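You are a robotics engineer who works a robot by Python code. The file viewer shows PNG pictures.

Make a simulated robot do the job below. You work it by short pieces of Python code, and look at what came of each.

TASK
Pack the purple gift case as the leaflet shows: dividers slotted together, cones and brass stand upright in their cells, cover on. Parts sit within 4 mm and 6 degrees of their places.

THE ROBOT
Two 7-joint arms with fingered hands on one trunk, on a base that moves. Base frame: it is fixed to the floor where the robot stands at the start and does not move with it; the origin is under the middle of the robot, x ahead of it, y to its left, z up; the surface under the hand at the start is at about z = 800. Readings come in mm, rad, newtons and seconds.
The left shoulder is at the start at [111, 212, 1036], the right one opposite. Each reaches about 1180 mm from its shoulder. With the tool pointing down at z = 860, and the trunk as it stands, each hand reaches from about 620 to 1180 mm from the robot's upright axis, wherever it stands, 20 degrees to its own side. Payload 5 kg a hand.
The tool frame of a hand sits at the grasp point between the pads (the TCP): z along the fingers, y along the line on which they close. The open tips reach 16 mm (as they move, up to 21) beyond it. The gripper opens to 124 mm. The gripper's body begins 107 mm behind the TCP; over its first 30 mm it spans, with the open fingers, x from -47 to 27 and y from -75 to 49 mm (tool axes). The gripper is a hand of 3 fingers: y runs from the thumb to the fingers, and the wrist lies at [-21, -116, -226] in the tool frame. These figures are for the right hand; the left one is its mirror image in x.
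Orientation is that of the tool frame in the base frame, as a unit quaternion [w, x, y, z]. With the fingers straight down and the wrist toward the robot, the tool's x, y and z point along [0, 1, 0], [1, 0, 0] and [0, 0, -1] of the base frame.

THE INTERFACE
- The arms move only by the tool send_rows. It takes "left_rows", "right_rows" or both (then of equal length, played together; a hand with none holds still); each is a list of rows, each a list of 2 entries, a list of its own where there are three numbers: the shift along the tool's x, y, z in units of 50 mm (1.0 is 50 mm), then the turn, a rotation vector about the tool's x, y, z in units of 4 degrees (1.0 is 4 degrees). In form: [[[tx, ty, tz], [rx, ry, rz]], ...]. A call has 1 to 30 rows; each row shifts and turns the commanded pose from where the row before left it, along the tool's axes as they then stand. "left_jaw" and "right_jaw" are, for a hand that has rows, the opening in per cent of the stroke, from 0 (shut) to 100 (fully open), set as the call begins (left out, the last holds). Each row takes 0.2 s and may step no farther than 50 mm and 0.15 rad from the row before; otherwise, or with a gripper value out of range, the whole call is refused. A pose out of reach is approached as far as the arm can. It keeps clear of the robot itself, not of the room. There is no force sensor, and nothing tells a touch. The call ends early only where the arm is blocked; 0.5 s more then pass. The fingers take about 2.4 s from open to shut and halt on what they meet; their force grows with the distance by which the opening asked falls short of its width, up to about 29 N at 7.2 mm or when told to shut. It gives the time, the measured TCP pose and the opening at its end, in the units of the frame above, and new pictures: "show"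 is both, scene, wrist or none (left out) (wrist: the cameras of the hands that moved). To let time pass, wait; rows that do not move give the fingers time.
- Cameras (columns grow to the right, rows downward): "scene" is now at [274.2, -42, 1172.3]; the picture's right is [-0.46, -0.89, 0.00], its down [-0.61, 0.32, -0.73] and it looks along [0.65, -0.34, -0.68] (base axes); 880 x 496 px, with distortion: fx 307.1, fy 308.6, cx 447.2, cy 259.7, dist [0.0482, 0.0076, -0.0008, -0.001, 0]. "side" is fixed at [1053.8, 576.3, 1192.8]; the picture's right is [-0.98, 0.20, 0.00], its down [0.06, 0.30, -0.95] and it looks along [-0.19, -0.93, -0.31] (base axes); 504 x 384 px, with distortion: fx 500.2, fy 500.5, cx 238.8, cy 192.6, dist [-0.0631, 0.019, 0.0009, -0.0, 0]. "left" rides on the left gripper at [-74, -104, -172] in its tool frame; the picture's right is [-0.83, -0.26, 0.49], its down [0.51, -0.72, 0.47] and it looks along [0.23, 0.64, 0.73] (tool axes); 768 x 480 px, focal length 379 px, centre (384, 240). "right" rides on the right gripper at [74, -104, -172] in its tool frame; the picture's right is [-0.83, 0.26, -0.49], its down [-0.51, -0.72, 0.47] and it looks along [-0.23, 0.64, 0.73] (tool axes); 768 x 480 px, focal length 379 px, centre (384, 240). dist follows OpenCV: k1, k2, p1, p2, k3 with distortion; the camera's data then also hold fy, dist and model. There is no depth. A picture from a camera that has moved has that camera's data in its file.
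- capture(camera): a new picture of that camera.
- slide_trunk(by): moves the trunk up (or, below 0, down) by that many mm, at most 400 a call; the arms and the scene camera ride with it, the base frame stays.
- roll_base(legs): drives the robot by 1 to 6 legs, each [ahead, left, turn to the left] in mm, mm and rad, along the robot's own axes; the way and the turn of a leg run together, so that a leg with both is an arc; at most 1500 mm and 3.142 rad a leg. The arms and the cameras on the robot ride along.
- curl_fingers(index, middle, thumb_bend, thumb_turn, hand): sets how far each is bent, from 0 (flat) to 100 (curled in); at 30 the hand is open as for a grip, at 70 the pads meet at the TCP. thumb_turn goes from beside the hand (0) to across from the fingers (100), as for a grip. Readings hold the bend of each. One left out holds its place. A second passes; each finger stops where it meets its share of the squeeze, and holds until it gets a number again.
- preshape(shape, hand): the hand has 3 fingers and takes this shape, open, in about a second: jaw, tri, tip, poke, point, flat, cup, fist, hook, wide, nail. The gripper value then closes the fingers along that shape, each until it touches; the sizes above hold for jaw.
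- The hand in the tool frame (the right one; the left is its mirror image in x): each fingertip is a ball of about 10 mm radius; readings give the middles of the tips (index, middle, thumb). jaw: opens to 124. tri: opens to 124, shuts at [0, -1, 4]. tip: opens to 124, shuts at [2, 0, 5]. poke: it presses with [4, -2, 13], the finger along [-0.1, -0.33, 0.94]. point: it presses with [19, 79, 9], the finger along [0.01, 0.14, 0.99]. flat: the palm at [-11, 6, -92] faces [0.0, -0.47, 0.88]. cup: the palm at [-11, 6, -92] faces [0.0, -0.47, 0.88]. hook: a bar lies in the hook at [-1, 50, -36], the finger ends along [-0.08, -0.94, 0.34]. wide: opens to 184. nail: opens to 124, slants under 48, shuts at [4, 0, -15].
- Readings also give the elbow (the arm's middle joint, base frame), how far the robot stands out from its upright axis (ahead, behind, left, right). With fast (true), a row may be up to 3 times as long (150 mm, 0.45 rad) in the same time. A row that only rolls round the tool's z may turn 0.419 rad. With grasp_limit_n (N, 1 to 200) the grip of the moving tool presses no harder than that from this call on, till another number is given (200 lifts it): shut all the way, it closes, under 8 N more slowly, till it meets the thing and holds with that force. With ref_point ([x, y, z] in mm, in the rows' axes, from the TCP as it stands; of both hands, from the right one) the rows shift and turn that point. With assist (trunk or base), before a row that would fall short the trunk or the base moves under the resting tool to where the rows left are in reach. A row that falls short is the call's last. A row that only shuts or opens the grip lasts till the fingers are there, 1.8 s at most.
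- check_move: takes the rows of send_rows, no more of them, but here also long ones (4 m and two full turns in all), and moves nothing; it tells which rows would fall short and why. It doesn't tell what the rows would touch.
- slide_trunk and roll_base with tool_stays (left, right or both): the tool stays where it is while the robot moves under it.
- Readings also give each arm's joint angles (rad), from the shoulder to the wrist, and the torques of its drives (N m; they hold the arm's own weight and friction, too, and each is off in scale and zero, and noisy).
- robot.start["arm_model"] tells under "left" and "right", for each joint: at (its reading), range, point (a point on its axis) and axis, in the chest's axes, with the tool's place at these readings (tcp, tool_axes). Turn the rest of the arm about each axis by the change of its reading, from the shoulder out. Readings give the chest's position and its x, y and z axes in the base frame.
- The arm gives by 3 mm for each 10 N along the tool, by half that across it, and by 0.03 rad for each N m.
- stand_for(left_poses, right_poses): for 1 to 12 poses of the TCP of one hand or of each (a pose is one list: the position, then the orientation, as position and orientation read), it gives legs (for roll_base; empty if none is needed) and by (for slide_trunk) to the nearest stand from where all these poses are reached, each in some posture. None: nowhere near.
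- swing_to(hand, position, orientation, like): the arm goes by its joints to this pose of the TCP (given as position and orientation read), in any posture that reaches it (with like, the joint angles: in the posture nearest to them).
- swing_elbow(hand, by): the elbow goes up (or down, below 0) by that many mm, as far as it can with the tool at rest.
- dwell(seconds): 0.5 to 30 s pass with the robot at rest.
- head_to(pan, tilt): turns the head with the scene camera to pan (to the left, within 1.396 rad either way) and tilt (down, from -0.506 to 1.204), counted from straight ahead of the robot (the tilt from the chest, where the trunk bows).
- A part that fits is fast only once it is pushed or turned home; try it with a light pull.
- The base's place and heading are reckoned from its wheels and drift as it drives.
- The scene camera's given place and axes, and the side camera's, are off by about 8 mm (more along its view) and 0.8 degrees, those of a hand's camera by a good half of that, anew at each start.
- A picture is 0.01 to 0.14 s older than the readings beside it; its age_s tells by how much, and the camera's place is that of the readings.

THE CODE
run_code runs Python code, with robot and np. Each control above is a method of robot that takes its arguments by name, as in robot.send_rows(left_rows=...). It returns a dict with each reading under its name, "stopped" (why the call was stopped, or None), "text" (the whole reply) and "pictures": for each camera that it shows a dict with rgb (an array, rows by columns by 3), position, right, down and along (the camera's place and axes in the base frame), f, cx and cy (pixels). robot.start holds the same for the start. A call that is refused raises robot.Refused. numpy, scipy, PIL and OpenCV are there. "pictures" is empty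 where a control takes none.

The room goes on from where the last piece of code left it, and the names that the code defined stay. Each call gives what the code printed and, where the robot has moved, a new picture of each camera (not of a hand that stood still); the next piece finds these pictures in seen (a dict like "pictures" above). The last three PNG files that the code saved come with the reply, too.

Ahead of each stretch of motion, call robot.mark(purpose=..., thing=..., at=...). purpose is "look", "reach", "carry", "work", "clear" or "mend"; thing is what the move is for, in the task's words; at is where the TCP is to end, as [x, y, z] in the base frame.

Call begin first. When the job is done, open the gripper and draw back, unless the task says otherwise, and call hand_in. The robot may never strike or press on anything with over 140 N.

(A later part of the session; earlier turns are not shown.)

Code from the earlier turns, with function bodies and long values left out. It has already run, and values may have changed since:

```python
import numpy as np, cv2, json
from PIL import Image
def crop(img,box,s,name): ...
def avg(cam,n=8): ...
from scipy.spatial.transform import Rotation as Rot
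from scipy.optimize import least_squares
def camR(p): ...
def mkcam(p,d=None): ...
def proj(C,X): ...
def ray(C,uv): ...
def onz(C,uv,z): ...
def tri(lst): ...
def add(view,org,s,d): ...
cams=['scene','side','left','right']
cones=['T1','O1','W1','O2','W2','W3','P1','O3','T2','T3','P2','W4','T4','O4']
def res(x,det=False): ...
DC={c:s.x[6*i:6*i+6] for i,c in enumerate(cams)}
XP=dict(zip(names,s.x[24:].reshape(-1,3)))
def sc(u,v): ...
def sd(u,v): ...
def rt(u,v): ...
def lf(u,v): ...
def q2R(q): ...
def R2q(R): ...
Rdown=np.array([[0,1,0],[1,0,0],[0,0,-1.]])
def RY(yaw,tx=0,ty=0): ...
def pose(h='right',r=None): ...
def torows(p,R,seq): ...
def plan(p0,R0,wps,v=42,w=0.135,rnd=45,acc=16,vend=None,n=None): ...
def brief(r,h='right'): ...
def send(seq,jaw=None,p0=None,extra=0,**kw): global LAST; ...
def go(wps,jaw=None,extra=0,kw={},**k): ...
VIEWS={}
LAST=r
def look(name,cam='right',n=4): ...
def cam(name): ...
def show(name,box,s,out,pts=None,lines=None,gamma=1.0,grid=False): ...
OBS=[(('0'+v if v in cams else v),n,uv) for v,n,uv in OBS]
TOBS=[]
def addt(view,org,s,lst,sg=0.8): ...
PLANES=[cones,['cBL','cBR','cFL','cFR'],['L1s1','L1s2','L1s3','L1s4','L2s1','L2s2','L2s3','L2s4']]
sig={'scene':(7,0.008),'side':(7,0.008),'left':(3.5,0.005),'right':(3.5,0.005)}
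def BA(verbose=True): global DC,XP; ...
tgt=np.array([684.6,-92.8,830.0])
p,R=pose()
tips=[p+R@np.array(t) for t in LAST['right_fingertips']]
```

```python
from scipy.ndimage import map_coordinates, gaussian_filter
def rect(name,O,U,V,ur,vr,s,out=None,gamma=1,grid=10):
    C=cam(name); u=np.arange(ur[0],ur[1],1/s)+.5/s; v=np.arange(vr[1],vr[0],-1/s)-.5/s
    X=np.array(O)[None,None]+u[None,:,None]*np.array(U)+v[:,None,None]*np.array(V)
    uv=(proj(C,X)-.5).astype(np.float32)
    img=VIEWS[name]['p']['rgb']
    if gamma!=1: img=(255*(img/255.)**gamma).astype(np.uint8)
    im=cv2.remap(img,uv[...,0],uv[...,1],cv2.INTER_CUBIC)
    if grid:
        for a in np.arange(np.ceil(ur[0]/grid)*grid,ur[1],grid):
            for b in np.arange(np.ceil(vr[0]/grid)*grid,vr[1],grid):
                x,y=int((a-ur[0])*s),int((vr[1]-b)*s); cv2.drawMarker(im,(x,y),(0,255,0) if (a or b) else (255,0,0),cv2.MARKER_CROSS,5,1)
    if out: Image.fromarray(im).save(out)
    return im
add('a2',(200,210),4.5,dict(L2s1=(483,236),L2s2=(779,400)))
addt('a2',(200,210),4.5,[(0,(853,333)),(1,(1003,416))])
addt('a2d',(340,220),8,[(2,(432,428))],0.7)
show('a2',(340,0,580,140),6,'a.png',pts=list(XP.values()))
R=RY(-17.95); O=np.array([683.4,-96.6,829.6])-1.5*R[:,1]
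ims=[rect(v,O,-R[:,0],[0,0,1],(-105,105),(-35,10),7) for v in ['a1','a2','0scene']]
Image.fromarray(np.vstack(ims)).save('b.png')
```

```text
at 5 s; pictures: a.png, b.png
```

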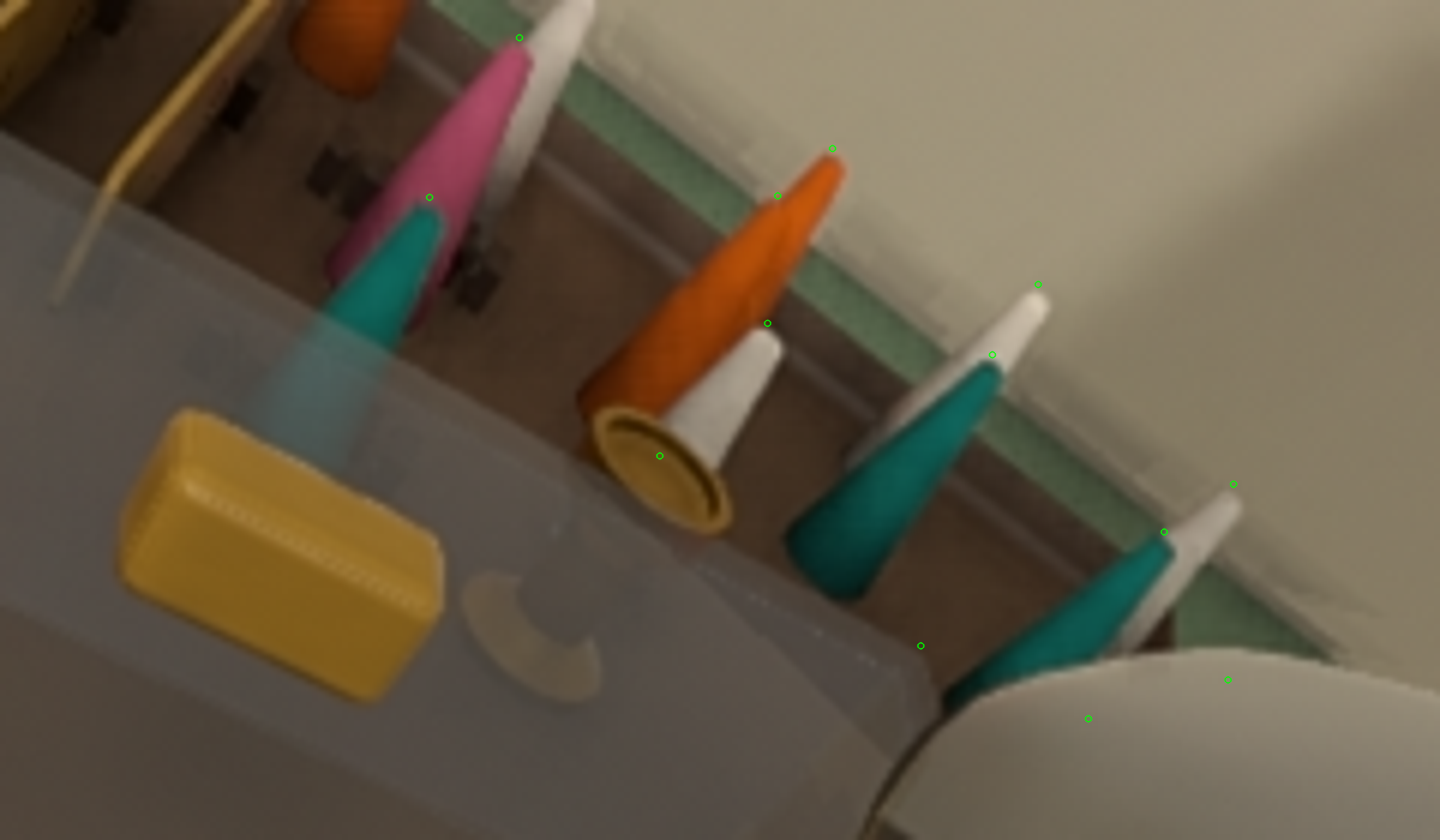

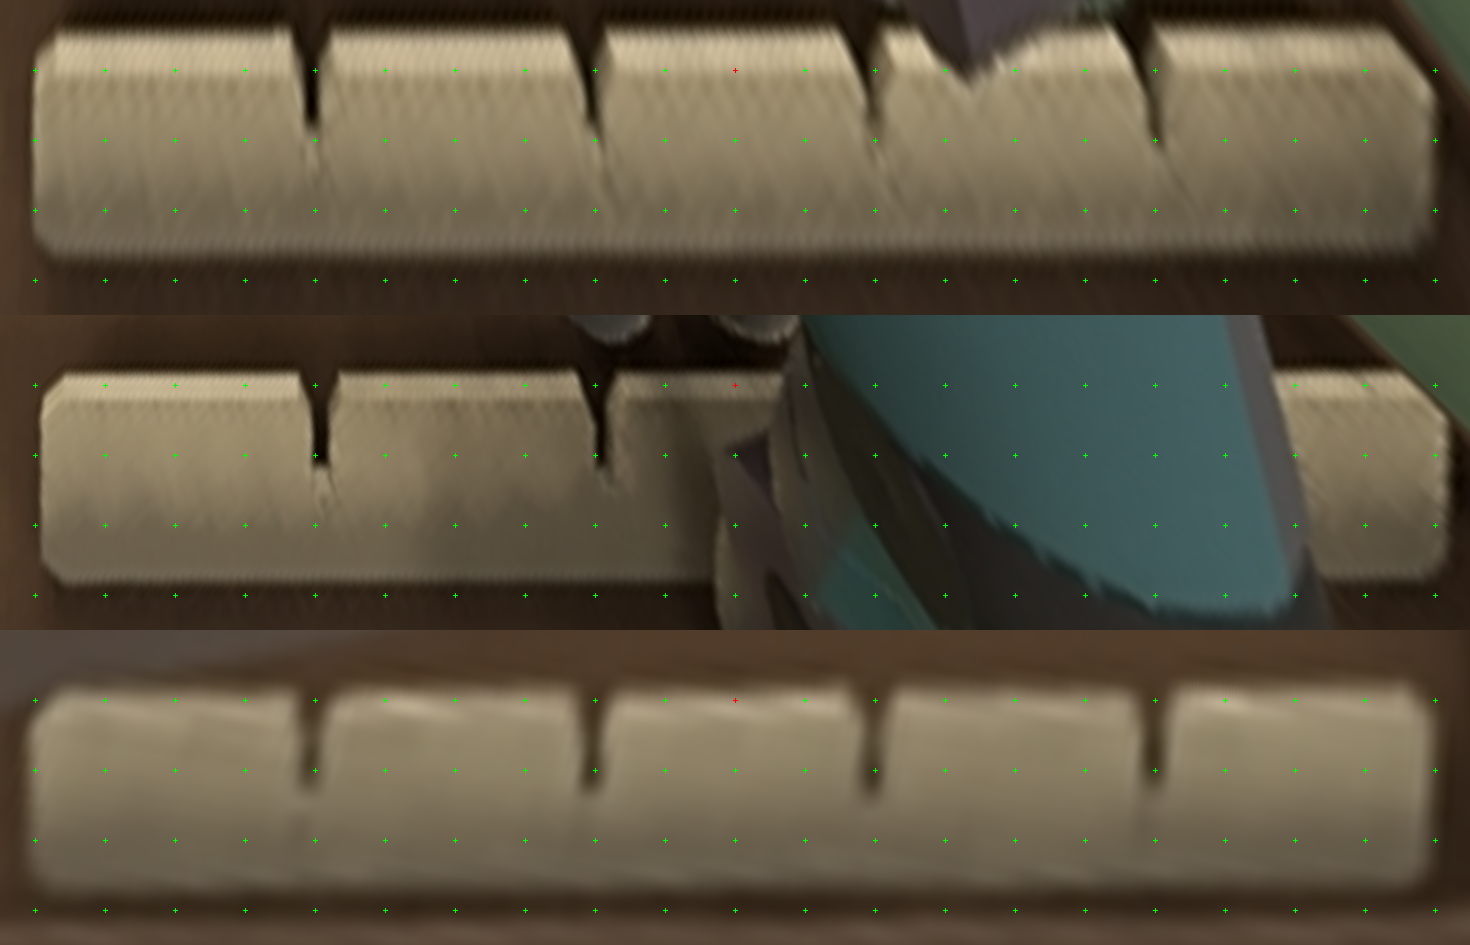

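```python
for v in ['0right','a1','a2']:
    V=VIEWS[v]; p,R=pose('right',V['r']); print(v,R.T@(V['p']['position']-p),np.round((R.T@camR(V['p'])).ravel()*100,2))
import scipy.sparse as sp, scipy.sparse.linalg as spl
PAR={};PRI={};BLK={}
def setp(n,val,sg=None,mean=None):
    PAR[n]=np.array(val,float)
    PRI[n]=(np.array(val if mean is None else mean,float),np.broadcast_to(np.array(1e3 if sg is None else sg,float),PAR[n].shape).copy())
for c in cams: setp('cam:'+c,np.r_[DC[c][:3],np.degrees(DC[c][3:])],[sig[c][0]]*3+[np.degrees(sig[c][1])]*3,np.zeros(6))
MOUNT_T=np.array([74.,-104,-172])
def regview(v):
    k=VIEWS[v]['cam']; VIEWS[v]['R0']=camR(VIEWS[v]['p'])
    if 'v:'+v not in PAR: setp('v:'+v,np.zeros(6),{'side':[.01]*3+[.001]*3,'scene':[1.]*3+[.2]*3}.get(k,[.6]*3+[.2]*3))
def rv(d): return cv2.Rodrigues(np.radians(np.array(d,float)))[0]
def camP(v,P=None):
    P=P or PAR; V=VIEWS[v]; p=V['p']; R=V['R0']; c=np.array(p['position'],float); e=P['v:'+v]; d=P['cam:'+V['cam']]
    dR=rv(e[3:])
    if V['cam']=='right':
        t=np.array(V['r']['right_position']); c=t+dR@(c-t)
    c=c+e[:3]; R=dR@R
    c=c+R@d[:3]; R=R@rv(d[3:])
    return dict(R=R,c=c,f=p['f'],fy=p.get('fy',p['f']),cx=p['cx'],cy=p['cy'],dist=np.array(p.get('dist',np.zeros(5)),float))
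def cam(v):
    regview(v); return camP(v)
V=VIEWS['0right']; RM=np.mean([pose('right',VIEWS[v]['r'])[1].T@camR(VIEWS[v]['p']) for v in ['0right','a1','a2']],0); u,s_,vt=np.linalg.svd(RM); RM=u@vt
def toolP(v,P=None):
    P=P or PAR; V=VIEWS[v]; e=P['v:'+v]
    if V['cam']=='right': return np.array(V['r']['right_position'])+e[:3],rv(e[3:])@V['R0']@RM.T
    w=V.get('with')
    return toolP(w,P) if w else pose('right',V['r'])
def vdeps(v): return ['v:'+v,'cam:'+VIEWS[v]['cam']]+(['v:'+VIEWS[v]['with']] if VIEWS[v].get('with') else [])
def solve(free=None,blocks=None,it=8,verbose=False):
    B={k:b for k,b in BLK.items() if (blocks is None or blocks(k))}
    names=sorted({d for b in B.values() for d in b[0] if (free is None or d in free)})
    B={k:b for k,b in B.items() if any(d in names for d in b[0])}
    off={};n=0
    for k in names: off[k]=n; n+=len(PAR[k])
    for _ in range(it):
        H=np.zeros((n,n)); g=np.zeros(n)
        for k,(deps,f) in B.items():
            r=f(PAR); 
            if len(r)==0: continue
            w=1/(1+(r/2.0)**2); J=[];I=[]
            for d in dict.fromkeys(deps):
                if d not in off: continue
                for i in range(len(PAR[d])):
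                    o=PAR[d][i]; PAR[d][i]=o+1e-3; J.append((f(PAR)-r)/1e-3); PAR[d][i]=o; I.append(off[d]+i)
            J=np.array(J); H[np.ix_(I,I)]+=(J*w)@J.T; g[I]+=(J*w)@r
        for k in names:
            m,s=PRI[k]; I=np.arange(off[k],off[k]+len(m)); H[I,I]+=1/s**2; g[I]+=(PAR[k]-m)/s**2
        dx=-np.linalg.solve(H,g)
        for k in names: PAR[k]+=dx[off[k]:off[k]+len(PAR[k])]
        if np.abs(dx).max()<0.01: break
    sd_=np.sqrt(np.diag(np.linalg.inv(H)))
    for k in names: SD[k]=sd_[off[k]:off[k]+len(PAR[k])]
SD={}
def pp(*ks):
    for k in ks: print(k,PAR[k],'±',SD.get(k))
def syncpts():
    cnt={}
    for o in OBS: cnt[o[1]]=cnt.get(o[1],0)+1
    for v in VIEWS: regview(v)
    for n in cnt:
        if cnt[n]>1 and 'x:'+n not in PAR: setp('x:'+n,tri([(cam(o[0]),o[2]) for o in OBS if o[1]==n]))
    for v,n,uv in OBS:
        if cnt[n]>1: BLK[('pt',v,n)]=(['v:'+v,'cam:'+VIEWS[v]['cam'],'x:'+n],lambda P,v=v,n=n,uv=uv:(proj(camP(v,P),P['x:'+n])-uv)/0.4)
    for i,(v,t,uv,sg) in enumerate(TOBS):
        def f(P,v=v,t=t,uv=uv,sg=sg):
            p,R=toolP(v,P); return (proj(camP(v,P),p+R@t)-uv)/sg
        BLK[('tip',v,i)]=(vdeps(v),f)
    for j,pl in enumerate(PLANES):
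        ks=['x:'+n for n in pl if 'x:'+n in PAR]
        def f(P,ks=ks):
            z=np.array([P[k][2] for k in ks]); return (z-z.mean())/0.3
        BLK[('plane','',j)]=(ks,f)
for a,b in [('a1d','a1'),('a1s','a1'),('a2d','a2'),('a2s','a2')]: VIEWS[a]['with']=b
add('a2',(340,0),6,dict(P1=(519,50),T4=(428,212),O2=(833,160),W4=(768,336),W2=(1037,297),T2=(989,367),W3=(1231,497),T3=(1162,543),B=(661,470)))
syncpts(); solve()
pp(*['cam:'+c for c in cams],*['v:'+v for v in ['0right','a1','a2','0left','0scene']],'x:T1','x:L2s1','x:L2s4','x:cBL')
```

```text
0right [  72.76 -104.04 -171.86] [-83.01 -50.73 -23.12  26.21 -72.12  64.13 -49.21  47.17  73.16]
a1 [  74.97 -104.97 -171.74] [-83.   -50.7  -23.27  25.97 -72.04  64.31 -49.37  47.33  72.96]
a2 [  74.38 -104.03 -172.27] [-83.1  -50.57 -23.18  26.03 -72.17  64.14 -49.16  47.27  73.14]
cam:scene [  8.18   4.21 -18.63   0.2    0.03   0.38] ± [1.83 1.66 1.7  0.21 0.21 0.2 ]
cam:side [-1.87 -0.44 -2.91  0.54 -0.39  0.23] ± [2.22 1.74 2.63 0.11 0.13 0.12]
cam:left [ 6.46  0.61 -7.73 -0.1   0.16 -0.3 ] ± [1.76 1.8  1.43 0.2  0.21 0.2 ]
cam:right [-2.62  3.52  3.74 -0.14 -0.06  0.18] ± [0.6  0.69 1.09 0.15 0.14 0.14]
v:0right [ 0.02  0.17  0.18  0.15 -0.02 -0.03] ± [0.56 0.58 0.56 0.14 0.13 0.13]
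v:a1 [-0.14 -0.37 -0.51 -0.07  0.16 -0.04] ± [0.44 0.44 0.5  0.14 0.12 0.12]
v:a2 [ 0.45  0.38  0.19 -0.   -0.13 -0.02] ± [0.46 0.45 0.51 0.15 0.13 0.12]
v:0left [-0.21 -0.2   0.06 -0.14  0.05  0.09] ± [0.59 0.59 0.59 0.17 0.18 0.17]
v:0scene [-0.38  0.01  0.2   0.03 -0.06 -0.05] ± [0.99 0.99 0.99 0.18 0.18 0.18]
x:T1 [1098.27  -64.33  851.95] ± [1.51 1.11 1.03]
x:L2s1 [701.58 -39.57 829.46] ± [0.67 0.7  0.9 ]
x:L2s4 [ 664.42 -154.75  829.52] ± [0.68 0.77 0.9 ]
x:cBL [ 633.24 -478.15  830.35] ± [0.94 0.88 1.18]
at 5 s; pictures: none, as the robot has not moved
```

```python
HANDPOLY=np.array([(375,290),(378,272),(390,243),(412,220),(416,197),(432,184),(450,168),(478,145),(490,122),(515,108),(555,109),(620,130),(700,142),(768,146),(768,480),(750,474),(700,440),(640,375),(603,320),(560,345),(490,390),(460,400),(425,388),(375,375),(364,350),(366,325),(372,305)])
HM=np.zeros((480,768),np.uint8); cv2.fillPoly(HM,[HANDPOLY],1); HM=cv2.dilate(HM,np.ones((9,9),np.uint8))
def frame(q): return q[:3],rv([0,0,q[5]])@rv([q[3],q[4],0])
# object frames: a across (ahead), b along (to the left), c up.  origin: middle of the top
setp('Ldim',[199.4,26,2.4,40,3.0,5.8,13,3],[1,1,.4,.15,.4,.5,1,.5])
def Lsegs(D,side=-1,bs=50):
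    L,H,t,pi,sw,cw,sd,ch=D; n=side*t/2; f=-n; S=[]
    xs=[-L/2+ch]+[x for k in (-1.5,-.5,.5,1.5) for x in (k*pi-cw/2,k*pi+cw/2)]+[L/2-ch]
    for i in range(5):
        S.append(((f,xs[2*i]+1,0),(f,xs[2*i+1]-1,0),(0,0,1)))
    S.append(((n,-L/2+ch+1,-H),(n,L/2-ch-1,-H),(0,0,-1)))
    S.append(((n if bs<L/2 else f,L/2,-ch-2),(n if bs<L/2 else f,L/2,-H+ch+2),(0,1,0)))
    S.append(((n if bs>-L/2 else f,-L/2,-ch-2),(n if bs>-L/2 else f,-L/2,-H+ch+2),(0,-1,0)))
    return np.array(S,float)
setp('Cdim',[125.,205,2.4,27.5,137,217,3,40],[2,2,.5,2,3,3,1,.15])
def Csegs(D,cc):
    W,L,t,H,FW,FL,ft,pi=D; S=[]
    for sg in (1,-1):
        # outer and inner top edges; keep only those that are silhouettes or creases
        S.append(((sg*W/2,-L/2+3,0),(sg*W/2,L/2-3,0),(sg,0,0)))
        S.append(((-W/2+3,sg*L/2,0),(W/2-3,sg*L/2,0),(0,sg,0)))
        S.append(((sg*(W/2-t),-L/2+5,0),(sg*(W/2-t),L/2-5,0),(-sg,0,0)))
        S.append(((-W/2+5,sg*(L/2-t),0),(W/2-5,sg*(L/2-t),0),(0,-sg,0)))
        z=-H-ft if cc[0]*sg>FW/2 else -H
        S.append(((sg*FW/2,-FL/2+3,z),(sg*FW/2,FL/2-3,z),(sg,0,0)))
        z=-H-ft if cc[1]*sg>FL/2 else -H
        S.append(((-FW/2+3,sg*FL/2,z),(FW/2-3,sg*FL/2,z),(0,sg,0)))
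    return np.array(S,float)
def findedges(v,segs,R_=3,pol=None,mask=None,step=2,minc=3,occl=None):
    """segs: world (A,B,outward).  pol: +1 inside brighter, -1 darker, 0 any; returns {i:uv array}"""
    V=VIEWS[v]; C=cam(v); img=V['p']['rgb'].astype(np.float32); h,w=img.shape[:2]; out={}
    if mask is None and V['cam']=='right': mask=V.get('mask',HM)
    for i,(A,B,N) in enumerate(segs):
        pl=pol[i] if hasattr(pol,'__len__') else pol
        if pl is None and pol is not None: continue
        if min((A-C['c'])@C['R'][:,2],(B-C['c'])@C['R'][:,2])<30: continue
        a,b=proj(C,np.array([A,B])); n=int(min(np.linalg.norm(b-a),900)/step)
        if n<1: continue
        X=A+(B-A)*((np.arange(n)+.5)/n)[:,None]; U=proj(C,X); T=(b-a)/np.linalg.norm(b-a); Nn=np.array([T[1],-T[0]])
        if (proj(C,(A+B)/2+N*.5)-proj(C,(A+B)/2))@Nn<0: Nn=-Nn
        ok=(U[:,0]>6)&(U[:,0]<w-6)&(U[:,1]>6)&(U[:,1]<h-6)
        if occl is not None: ok&=~occl(C['c'],X)
        U=U[ok]
        if mask is not None and len(U): U=U[mask[U[:,1].astype(int),U[:,0].astype(int)]==0]
        if not len(U): continue
        ss=np.arange(-R_-1,R_+1.01,.25); tt=np.array([-1.5,-.5,.5,1.5])*min(1,step/2)
        Q=U[:,None,None]+ss[None,:,None,None]*Nn+tt[None,None,:,None]*T-.5
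        Q=Q.reshape(len(U),-1,2).astype(np.float32)
        I=cv2.remap(img,Q[...,0],Q[...,1],cv2.INTER_CUBIC).reshape(len(U),len(ss),4,3).mean(2)
        G=(I[:,4:]-I[:,:-4]); sc_=ss[2:-2]
        if isinstance(pl,(tuple,list,np.ndarray)): M=-(G@np.array(pl,float))/np.linalg.norm(pl)
        elif pl: M=-pl*G.sum(2)/1.73
        else: M=np.linalg.norm(G,axis=2)
        res_=[]
        for u,m in zip(U,M):
            k=np.argmax((m*np.exp(-.5*(sc_/(R_*1.2))**2))[2:-2])+2
            while 0<k<len(m)-1 and max(m[k-1],m[k+1])>m[k]: k+=1 if m[k+1]>m[k-1] else -1
            if k<2 or k>len(m)-3 or m[k]<minc: continue
            lo,hi=max(0,k-4),min(len(m),k+5); ww=np.clip(m[lo:hi]-.5*m[k],0,None)
            res_.append(u+Nn*(ww@sc_[lo:hi])/ww.sum())
        if res_: out[i]=np.array(res_)
    return out
def undist(C,U):
    xd=(U[:,0]-C['cx'])/C['f']; yd=(U[:,1]-C['cy'])/C['fy']; x,y=xd,yd; k1,k2,p1,p2,k3=C['dist']
    for i in range(20):
        r2=x*x+y*y; g=1+k1*r2+k2*r2*r2+k3*r2**3
        x,y=(xd-2*p1*x*y-p2*(r2+2*x*x))/g,(yd-p1*(r2+2*y*y)-2*p2*x*y)/g
    return np.stack([x,y,np.ones_like(x)],1)
def W(q,S):
    o,R=frame(q); S=S@R.T; S[:,:2]+=o; return S
EDG={}
def addedges(key,v,deps,segf,sg=.25,**k):
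    E=findedges(v,segf(PAR),**k); C=cam(v)
    if not E: BLK.pop((key,v),None); return
    I=np.concatenate([[i]*len(u) for i,u in E.items()]); U=np.vstack(list(E.values())); Xn=undist(C,U)
    wt=np.concatenate([[min(1,np.sqrt(8/len(u)))]*len(u) for u in E.values()])
    def f(P):
        C=camP(v,P); S=segf(P); A=(S[:,0]-C['c'])@C['R']; B=(S[:,1]-C['c'])@C['R']; n=np.cross(A,B); n/=np.linalg.norm(n[:,:2],axis=1)[:,None]
        n*=np.sign(np.sum(n*(S[:,2]@C['R']),1))[:,None]
        return np.sum(n[I]*Xn,1)*C['f']/sg*wt
    BLK[(key,v)]=(vdeps(v)+deps,f); EDG[(key,v)]=(I,U,wt/sg,segf)
def rep(key,v):
    if (key,v) not in BLK: return
    I,U,wt,_=EDG[(key,v)]; r=BLK[(key,v)][1](PAR)/wt
    print(key,v,' '.join(f'{i}:{np.median(r[I==i]):.2f}~{1.48*np.median(np.abs(r[I==i]-np.median(r[I==i]))):.2f}({(I==i).sum()})' for i in np.unique(I)))
def local(v,q):
    o,R=frame(q); return R.T@(cam(v)['c']-o)
def fitL(name,v,R_=3,**k):
    cc=local(v,PAR[name]); side=np.sign(cc[0])
    addedges(name,v,[name,'Ldim'],lambda P:W(P[name],Lsegs(P['Ldim'],side,cc[1])),R_=R_,pol=1,**k)
setp('L2',[683,-97,829.5,0,0,-17.95],[1e3,1e3,1e3,.05,.05,1e3])
setp('L1',[798.5,-238,829.5,0,0,72.8],[1e3,1e3,1e3,.05,.05,1e3])
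BLK[('samez','',0)]=(['L1','L2'],lambda P:np.array([(P['L1'][2]-P['L2'][2])/.05]))
for R_ in (3,2):
    for v in ['a1','a2','0scene']: fitL('L2',v,R_)
    fitL('L1','0right',R_)
    solve()
for v in ['a1','a2','0scene']: rep('L2',v)
rep('L1','0right')
pp('L2','L1','Ldim',*['cam:'+c for c in cams],*['v:'+v for v in ['0right','a1','a2','0left','0scene']])
for v in ['0right','a1','a2']:
    p,R=toolP(v); print(v,p,Rot.from_matrix(R@Rdown.T).as_euler('xyz',degrees=True),Rot.from_matrix(VIEWS[v]['R0']@RM.T@Rdown.T).as_euler('xyz',degrees=True))
```

```text
L2 a1 0:0.10~0.02(18) 1:-0.17~0.13(8) 2:0.03~0.04(21) 3:0.04~0.02(23) 4:0.01~0.03(25) 5:0.00~0.07(123) 6:-0.05~0.09(4) 7:0.07~0.02(5)
L2 a2 0:0.00~0.04(8) 3:-0.01~0.04(30) 4:0.01~0.03(32) 5:0.00~0.04(71) 6:0.02~0.02(7) 7:0.01~0.10(9)
L2 0scene 0:0.11~0.02(9) 1:0.01~0.07(9) 2:-0.05~0.13(9) 3:0.06~0.05(9) 4:-0.01~0.06(10) 5:0.10~0.07(55) 6:0.05~0.01(3) 7:-0.08~0.12(3)
L1 0right 0:0.05~0.02(10) 1:-0.05~0.03(11) 2:-0.05~0.02(13) 3:-0.04~0.02(14) 4:-0.01~0.02(16) 5:-0.10~0.09(76) 6:-0.02~0.08(5) 7:-0.00~0.07(4)
L2 [682.38 -96.59 829.2   -0.02   0.   -17.81] ± [0.6  0.68 0.87 0.05 0.05 0.13]
L1 [ 799.69 -238.01  829.2    -0.     -0.01   72.56] ± [0.77 0.75 0.88 0.05 0.05 0.15]
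Ldim [199.6   25.44   2.47  40.     3.     5.8   13.     3.  ] ± [0.46 0.26 0.16 0.15 0.4  0.5  1.   0.5 ]
cam:scene [  8.97   4.04 -18.29   0.19  -0.03   0.4 ] ± [1.73 1.45 1.64 0.2  0.21 0.2 ]
cam:side [-1.73 -1.06 -3.47  0.5  -0.41  0.25] ± [2.11 1.62 2.45 0.11 0.12 0.12]
cam:left [ 6.51  0.56 -8.01 -0.08  0.14 -0.3 ] ± [1.75 1.78 1.4  0.2  0.21 0.19]
cam:right [-2.7   3.66  3.77 -0.1  -0.04  0.18] ± [0.58 0.6  1.   0.13 0.13 0.13]
v:0right [ 0.01  0.21  0.26  0.12 -0.02 -0.04] ± [0.56 0.57 0.55 0.14 0.13 0.12]
v:a1 [-0.15 -0.34 -0.7  -0.06  0.11 -0.03] ± [0.41 0.42 0.43 0.13 0.12 0.12]
v:a2 [ 0.48  0.32  0.28  0.01 -0.11 -0.  ] ± [0.41 0.42 0.44 0.13 0.11 0.12]
v:0left [-0.21 -0.21  0.07 -0.13  0.04  0.1 ] ± [0.59 0.59 0.59 0.17 0.18 0.17]
v:0scene [-0.38 -0.01  0.19  0.04 -0.06 -0.05] ± [0.99 0.99 0.99 0.18 0.18 0.18]
0right [ 577.31 -504.39 1044.26] [0.04 0.12 0.02] [-0.08  0.15  0.06]
a1 [687.35 -95.14 915.6 ] [ -0.26   0.22 -17.77] [ -0.17   0.13 -17.74]
a2 [683.58 -92.38 830.28] [  0.3   -0.37 -17.71] [  0.26  -0.27 -17.7 ]
at 5 s; pictures: none, as the robot has not moved
```

```python
def rel(d,jaw=None,n=1,dR=None,extra=0,**kw):
    """move by d (base frame) from the commanded pose"""
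    p,R=pose(); d=np.array(d,float); rvv=np.zeros(3) if dR is None else np.radians(dR)
    f=np.arange(1,n+1)/n
    if n>2: f=(1-np.cos(np.pi*f))/2
    return send([(p+d*a,Rot.from_rotvec(rvv*a).as_matrix()@R) for a in f],jaw,extra=extra,**kw)
robot.mark(purpose='reach',thing='long divider',at=[683.3,-92.6,828.5])
r=rel([0,0,-1.5],jaw=0,n=1,extra=3,grasp_limit_n=15)
look('a3'); look('a3d','side')
show('a3',(200,210,550,440),4,'a.png')
show('a3d',(340,220,440,330),8,'b.png')
print(r['right_bend'])
```

```text
t 6.6 stop None p [684.4 -93.6 828.7] rpy [  0.28  -0.2  -17.66] gap 5.2 tips [[9.1, 3.7, 2.1], [-16.5, 7.0, 3.0], [0.4, -13.1, 1.9]] elbow [471.4, -488.8, 1188.0]
[71.0, 71.0, 67.0, 100.0]
at 7 s; pictures: scene, right, side, a.png, b.png
```

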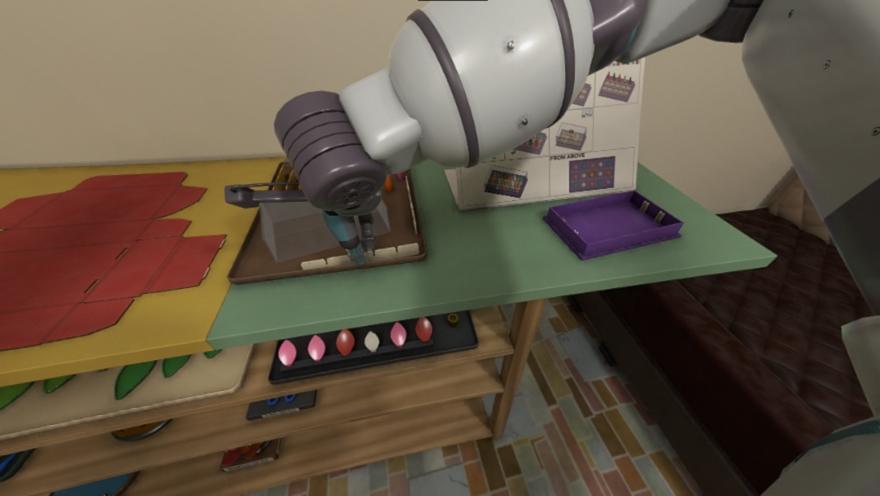

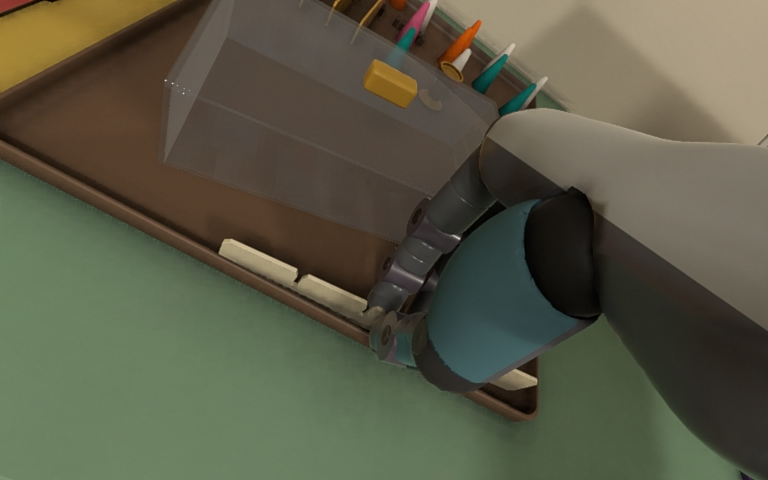

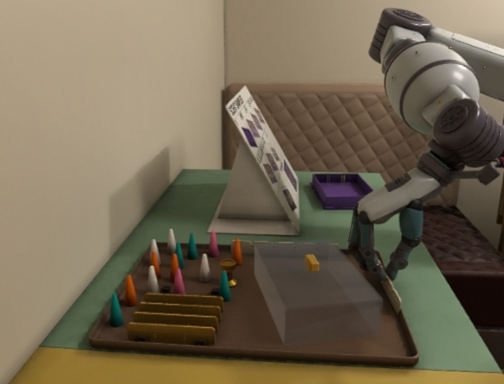

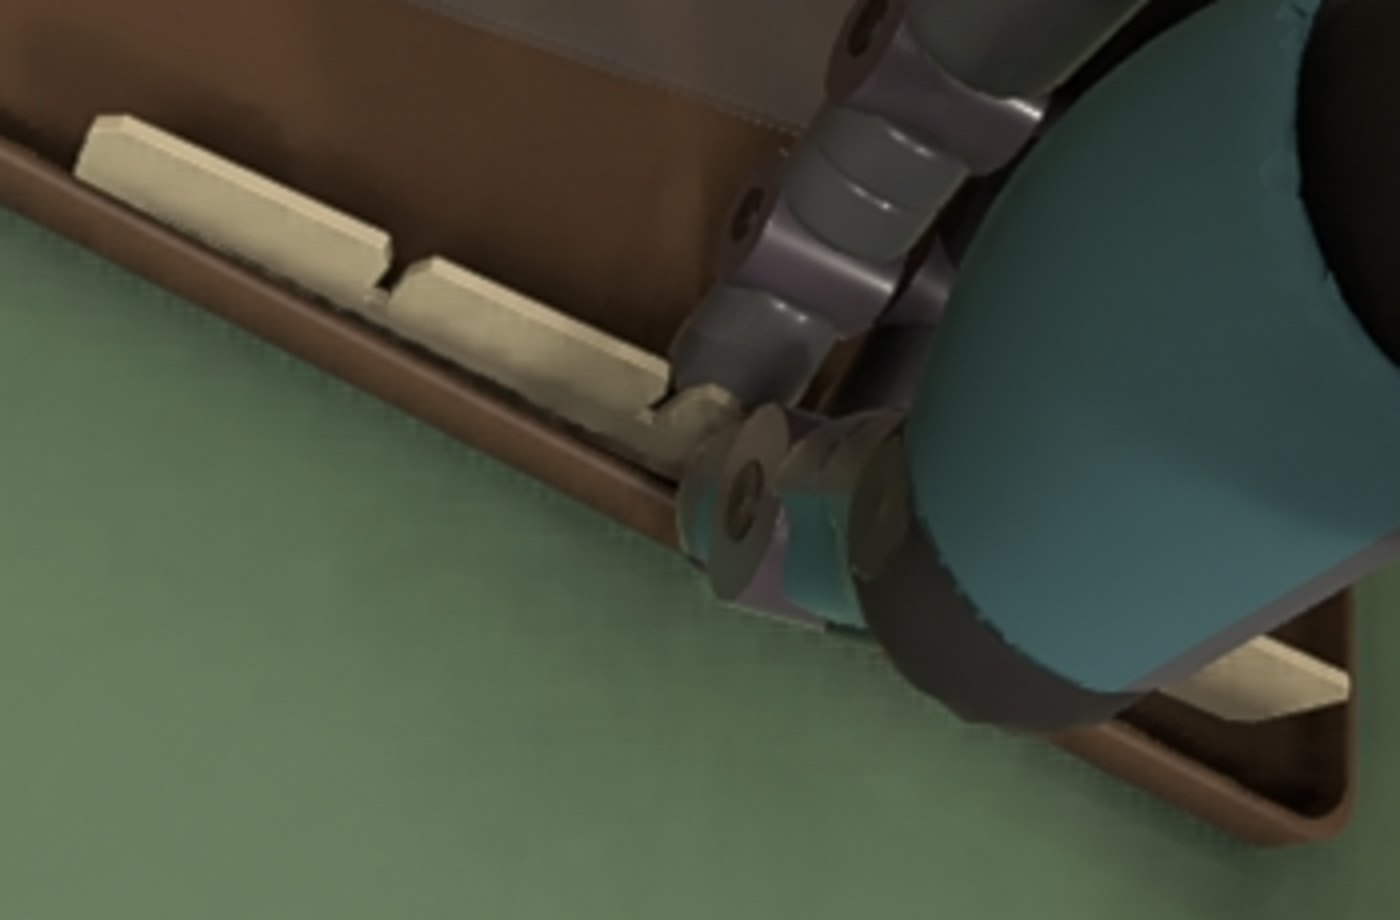

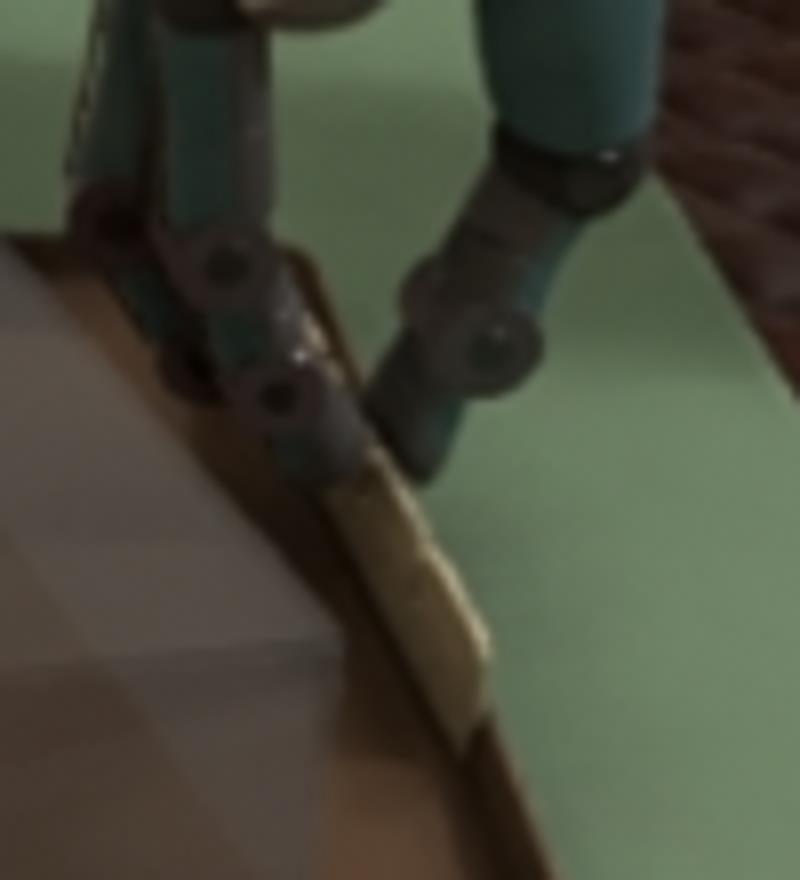

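```python
regview('a3'); VIEWS['a3d']['with']='a3'; regview('a3d')
def corner_fit(name,v,obs,q0,sgs):
    C=cam(v)
    def f(q):
        o,R=frame(q); return np.r_[np.concatenate([proj(C,o+R@np.array(X,float))-np.array(uv) for X,uv in obs]),(q-np.array(q0))/np.array(sgs)]
    s=least_squares(f,np.array(q0,float)); return s.x,s.fun[:2*len(obs)]
z=lambda u,v:(200+u/4,210+v/4)
obs=[((1.2,96.8,0),z(125,115)),((-1.2,99.8,-3),z(93,128)),((1.2,62.9,0),z(390,235)),((1.2,57.1,0),z(437,256)),((1.2,22.9,0),z(668,365)),((1.2,17.1,0),z(714,384)),((1.2,-99.8,-3),z(1348,684)),((-1.2,-96.8,-25.5),z(1243,720))]
q,e=corner_fit('h','a3',obs,[682,-96,829,0,0,-17],[5,5,3,3,15,10]); print(q,e)
setp('h3',q,[5,5,3,3,15,10])
m=HM.copy(); cv2.fillPoly(m,[np.array([(210,250),(375,322),(375,360),(210,300)])],1)
for R_ in (3,2):
    fitL('h3','a3',R_,mask=m); solve(free=['h3'])
rep('h3','a3'); pp('h3')
def Lwire(q,D=None):
    L,H,t,pi,sw,cw,sd,ch=PAR['Ldim']; o,R=frame(q); pts=[(-L/2,-ch),(-L/2+ch,0)]
    for k in (-1.5,-.5,.5,1.5): pts+=[(k*pi-cw/2,0),(k*pi-sw/2,-3),(k*pi-sw/2,-sd),(k*pi+sw/2,-sd),(k*pi+sw/2,-3),(k*pi+cw/2,0)]
    pts+=[(L/2-ch,0),(L/2,-ch),(L/2,-H+ch),(L/2-ch,-H),(-L/2+ch,-H),(-L/2,-H+ch),(-L/2,-ch)]
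    return [[o+R@np.array([s*t/2,b,c]) for b,c in pts] for s in (-1,1)]
show('a3',(200,210,550,440),4,'a.png',lines=Lwire(PAR['h3']))
p,R=toolP('a3'); tips=[p+R@np.array(t) for t in LAST['right_fingertips']]
show('a3d',(340,220,440,330),8,'b.png',lines=Lwire(PAR['h3']),pts=tips)
o,Rh=frame(PAR['h3']); print([Rh.T@(t-o) for t in tips])
```

```text
[680.19 -96.06 830.02  -0.61  -1.24 -13.36] [ 0.82  0.04 -0.68  0.86  0.48  0.12 -0.62 -0.27  1.02 -0.4  -0.94 -0.8   1.72  0.44 -1.99 -0.03]
h3 a3 0:0.01~0.03(5) 3:-0.00~0.03(30) 4:-0.00~0.04(34) 5:0.04~0.00(1) 6:-0.00~0.10(4) 7:-0.02~0.04(9)
h3 [680.02 -96.1  829.95   0.3   -0.39 -12.91] ± [0.85 0.21 1.33 0.88 0.43 0.52]
[array([ 8.14, 12.17, -3.4 ]), array([  9.29, -13.62,  -4.33]), array([-9.33,  4.9 , -3.15])]
at 7 s; pictures: a.png, b.png
```

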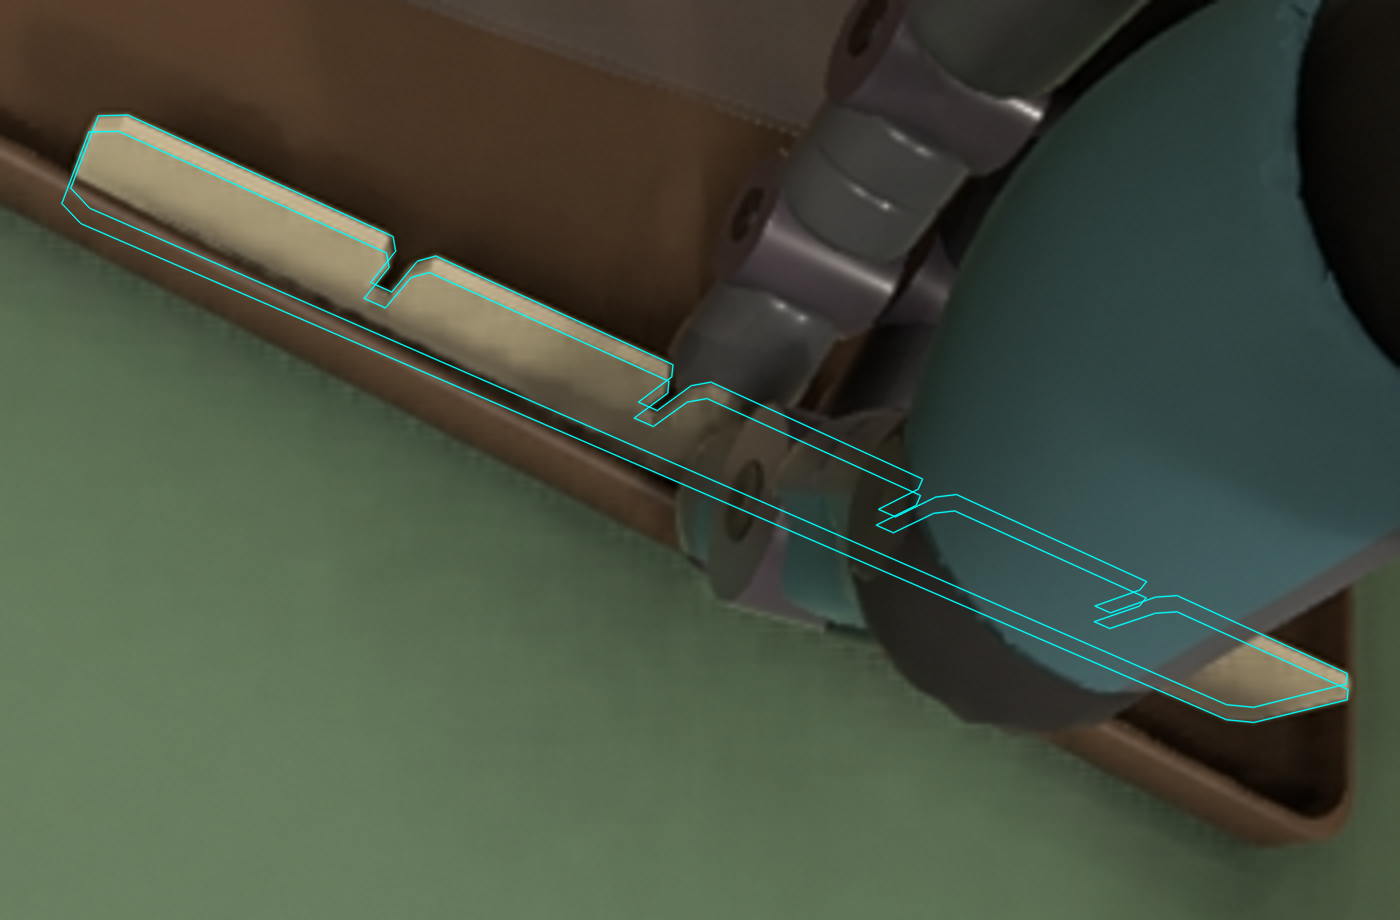

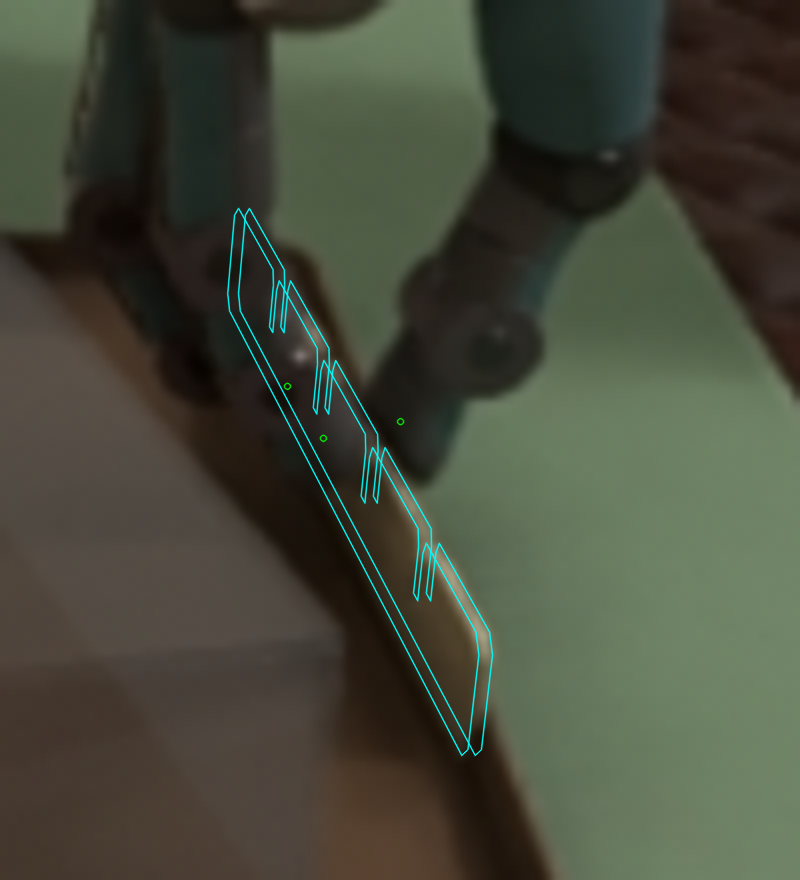

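```python
cs=np.array([PAR['x:'+k] for k in ['cBL','cBR','cFL','cFR']])
setp('case',np.r_[cs.mean(0),0,0,-10.5],[1e3,1e3,1e3,.05,.05,1e3])
def Cwire(q):
    Wd,L,t,H,FW,FL,ft,pi=PAR['Cdim']; o,R=frame(q); out=[]
    for w,l,z in [(Wd,L,0),(Wd-2*t,L-2*t,0),(FW,FL,-H),(FW,FL,-H-ft)]:
        out.append([o+R@np.array([a*w/2,b*l/2,z]) for a,b in [(1,1),(1,-1),(-1,-1),(-1,1),(1,1)]])
    for a in (-pi/2,pi/2):
        for b in (-1,1): out.append([o+R@np.array([a,b*(L/2-t),0]),o+R@np.array([a,b*(L/2-t-6),0]),o+R@np.array([a,b*(L/2-t-6),-H])])
    return out
print(PAR['case'])
show('0right',(160,300,460,480),4,'a.png',lines=Cwire(PAR['case']),gamma=.7)
show('0scene',(530,175,700,270),8,'b.png',lines=Cwire(PAR['case']),gamma=.7)
o,R=frame(PAR['case'])
ims=[rect('0right',o+R@np.array([0,b,0]),-R[:,1],R[:,0],(-18,18),(-35,35),14,gamma=.7,grid=5) for b in (100,-100)]
Image.fromarray(np.hstack(ims)).save('c.png')
```

```text
[ 553.19 -566.94  830.03    0.      0.    -10.5 ]
at 7 s; pictures: a.png, b.png, c.png
```

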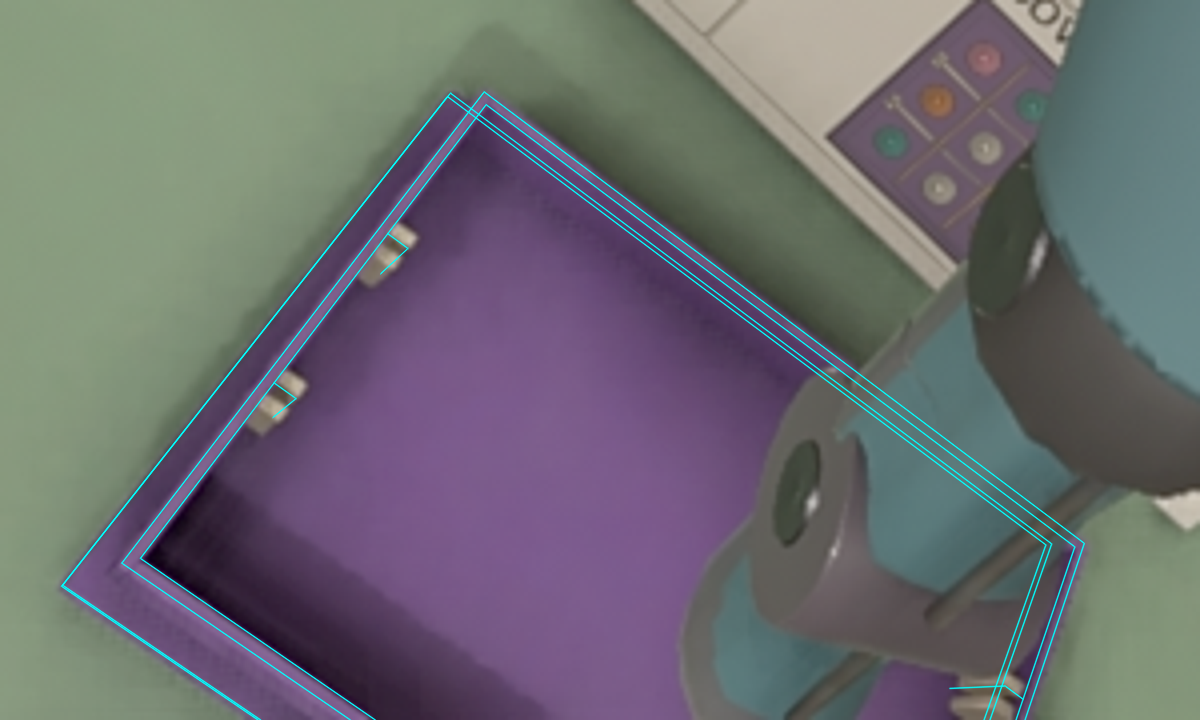

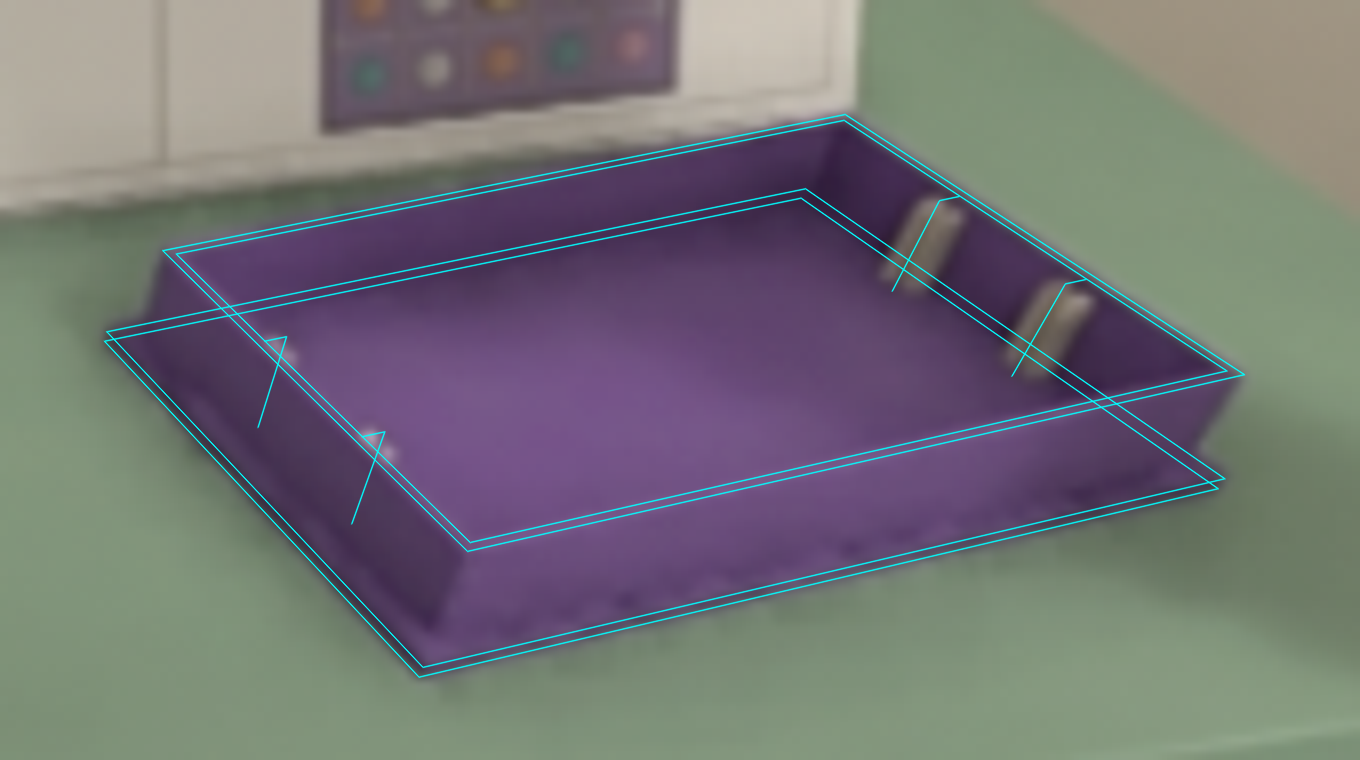

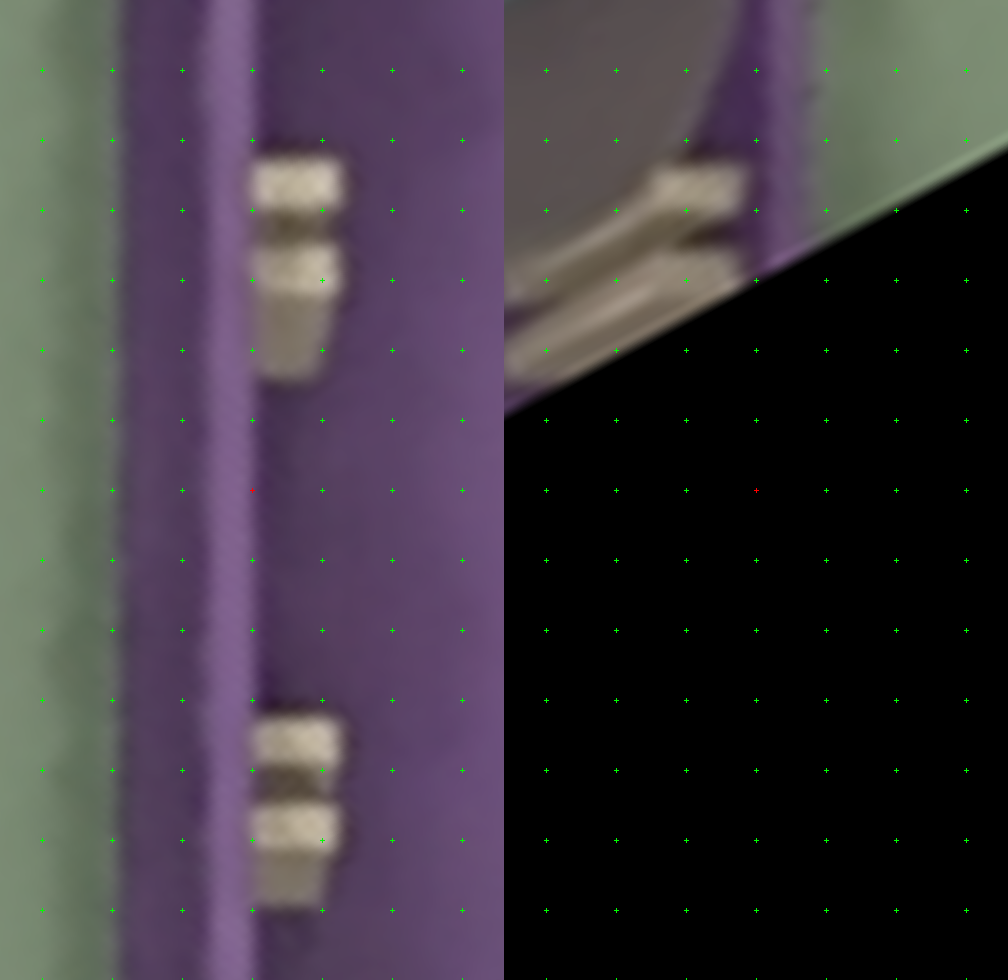

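```python
def inhand(q,v):
    p,R=toolP(v); o,Ro=frame(q); return R.T@(o-p),R.T@Ro
def toolfor(ih,o,Ro):
    R=Ro@ih[1].T; return o-R@ih[0],R
def cpos(a,b,c):
    o,R=frame(PAR['case']); return o+R@np.array([a,b,c],float)
def cR(): return frame(PAR['case'])[1]
IH=inhand(PAR['h3'],'a3'); print(IH)
pt,Rt=toolfor(IH,cpos(20,0,26+14),cR()); Rt=RY(Rot.from_matrix(Rt@Rdown.T).as_euler('xyz',degrees=True)[2])
print(pt)
p,R=pose()
robot.mark(purpose='carry',thing='long divider',at=list(pt))
r=go([(p+[0,0,65],R),(pt+[0,0,25],Rt),(pt,Rt)],acc=10,vend=8,rnd=35)
look('b1'); look('b1s','scene'); VIEWS['b1s']['with']='b1'
def predict(ih,v):
    regview(v); p,R=toolP(v); o=p+R@ih[0]; Ro=R@ih[1]
    y=np.degrees(np.arctan2(Ro[1,0],Ro[0,0])); e=np.degrees(Rot.from_matrix(rv([0,0,y]).T@Ro).as_rotvec()); return np.r_[o,e[0],e[1],y+e[2]]
q=predict(IH,'b1')
show('b1',(200,170,600,480),3.5,'a.png',lines=Lwire(q)+Cwire(PAR['case']),gamma=.7)
```

```text
(array([-3.7 , -3.41, -1.29]), array([[ 0.08,  1.  ,  0.  ],
       [ 1.  , -0.08, -0.  ],
       [-0.  ,  0.  , -1.  ]]))
[ 577.11 -567.91  868.74]
t 10.7 stop None p [ 577.2 -565.8  868.2] rpy [ -0.14  -0.18 -15.69] gap 3.0 tips [[7.8, 4.0, 2.6], [-14.6, 7.0, 3.4], [0.7, -12.2, 3.3]] elbow [53.4, -681.5, 960.8]
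at 11 s; pictures: scene, right, side, a.png
```

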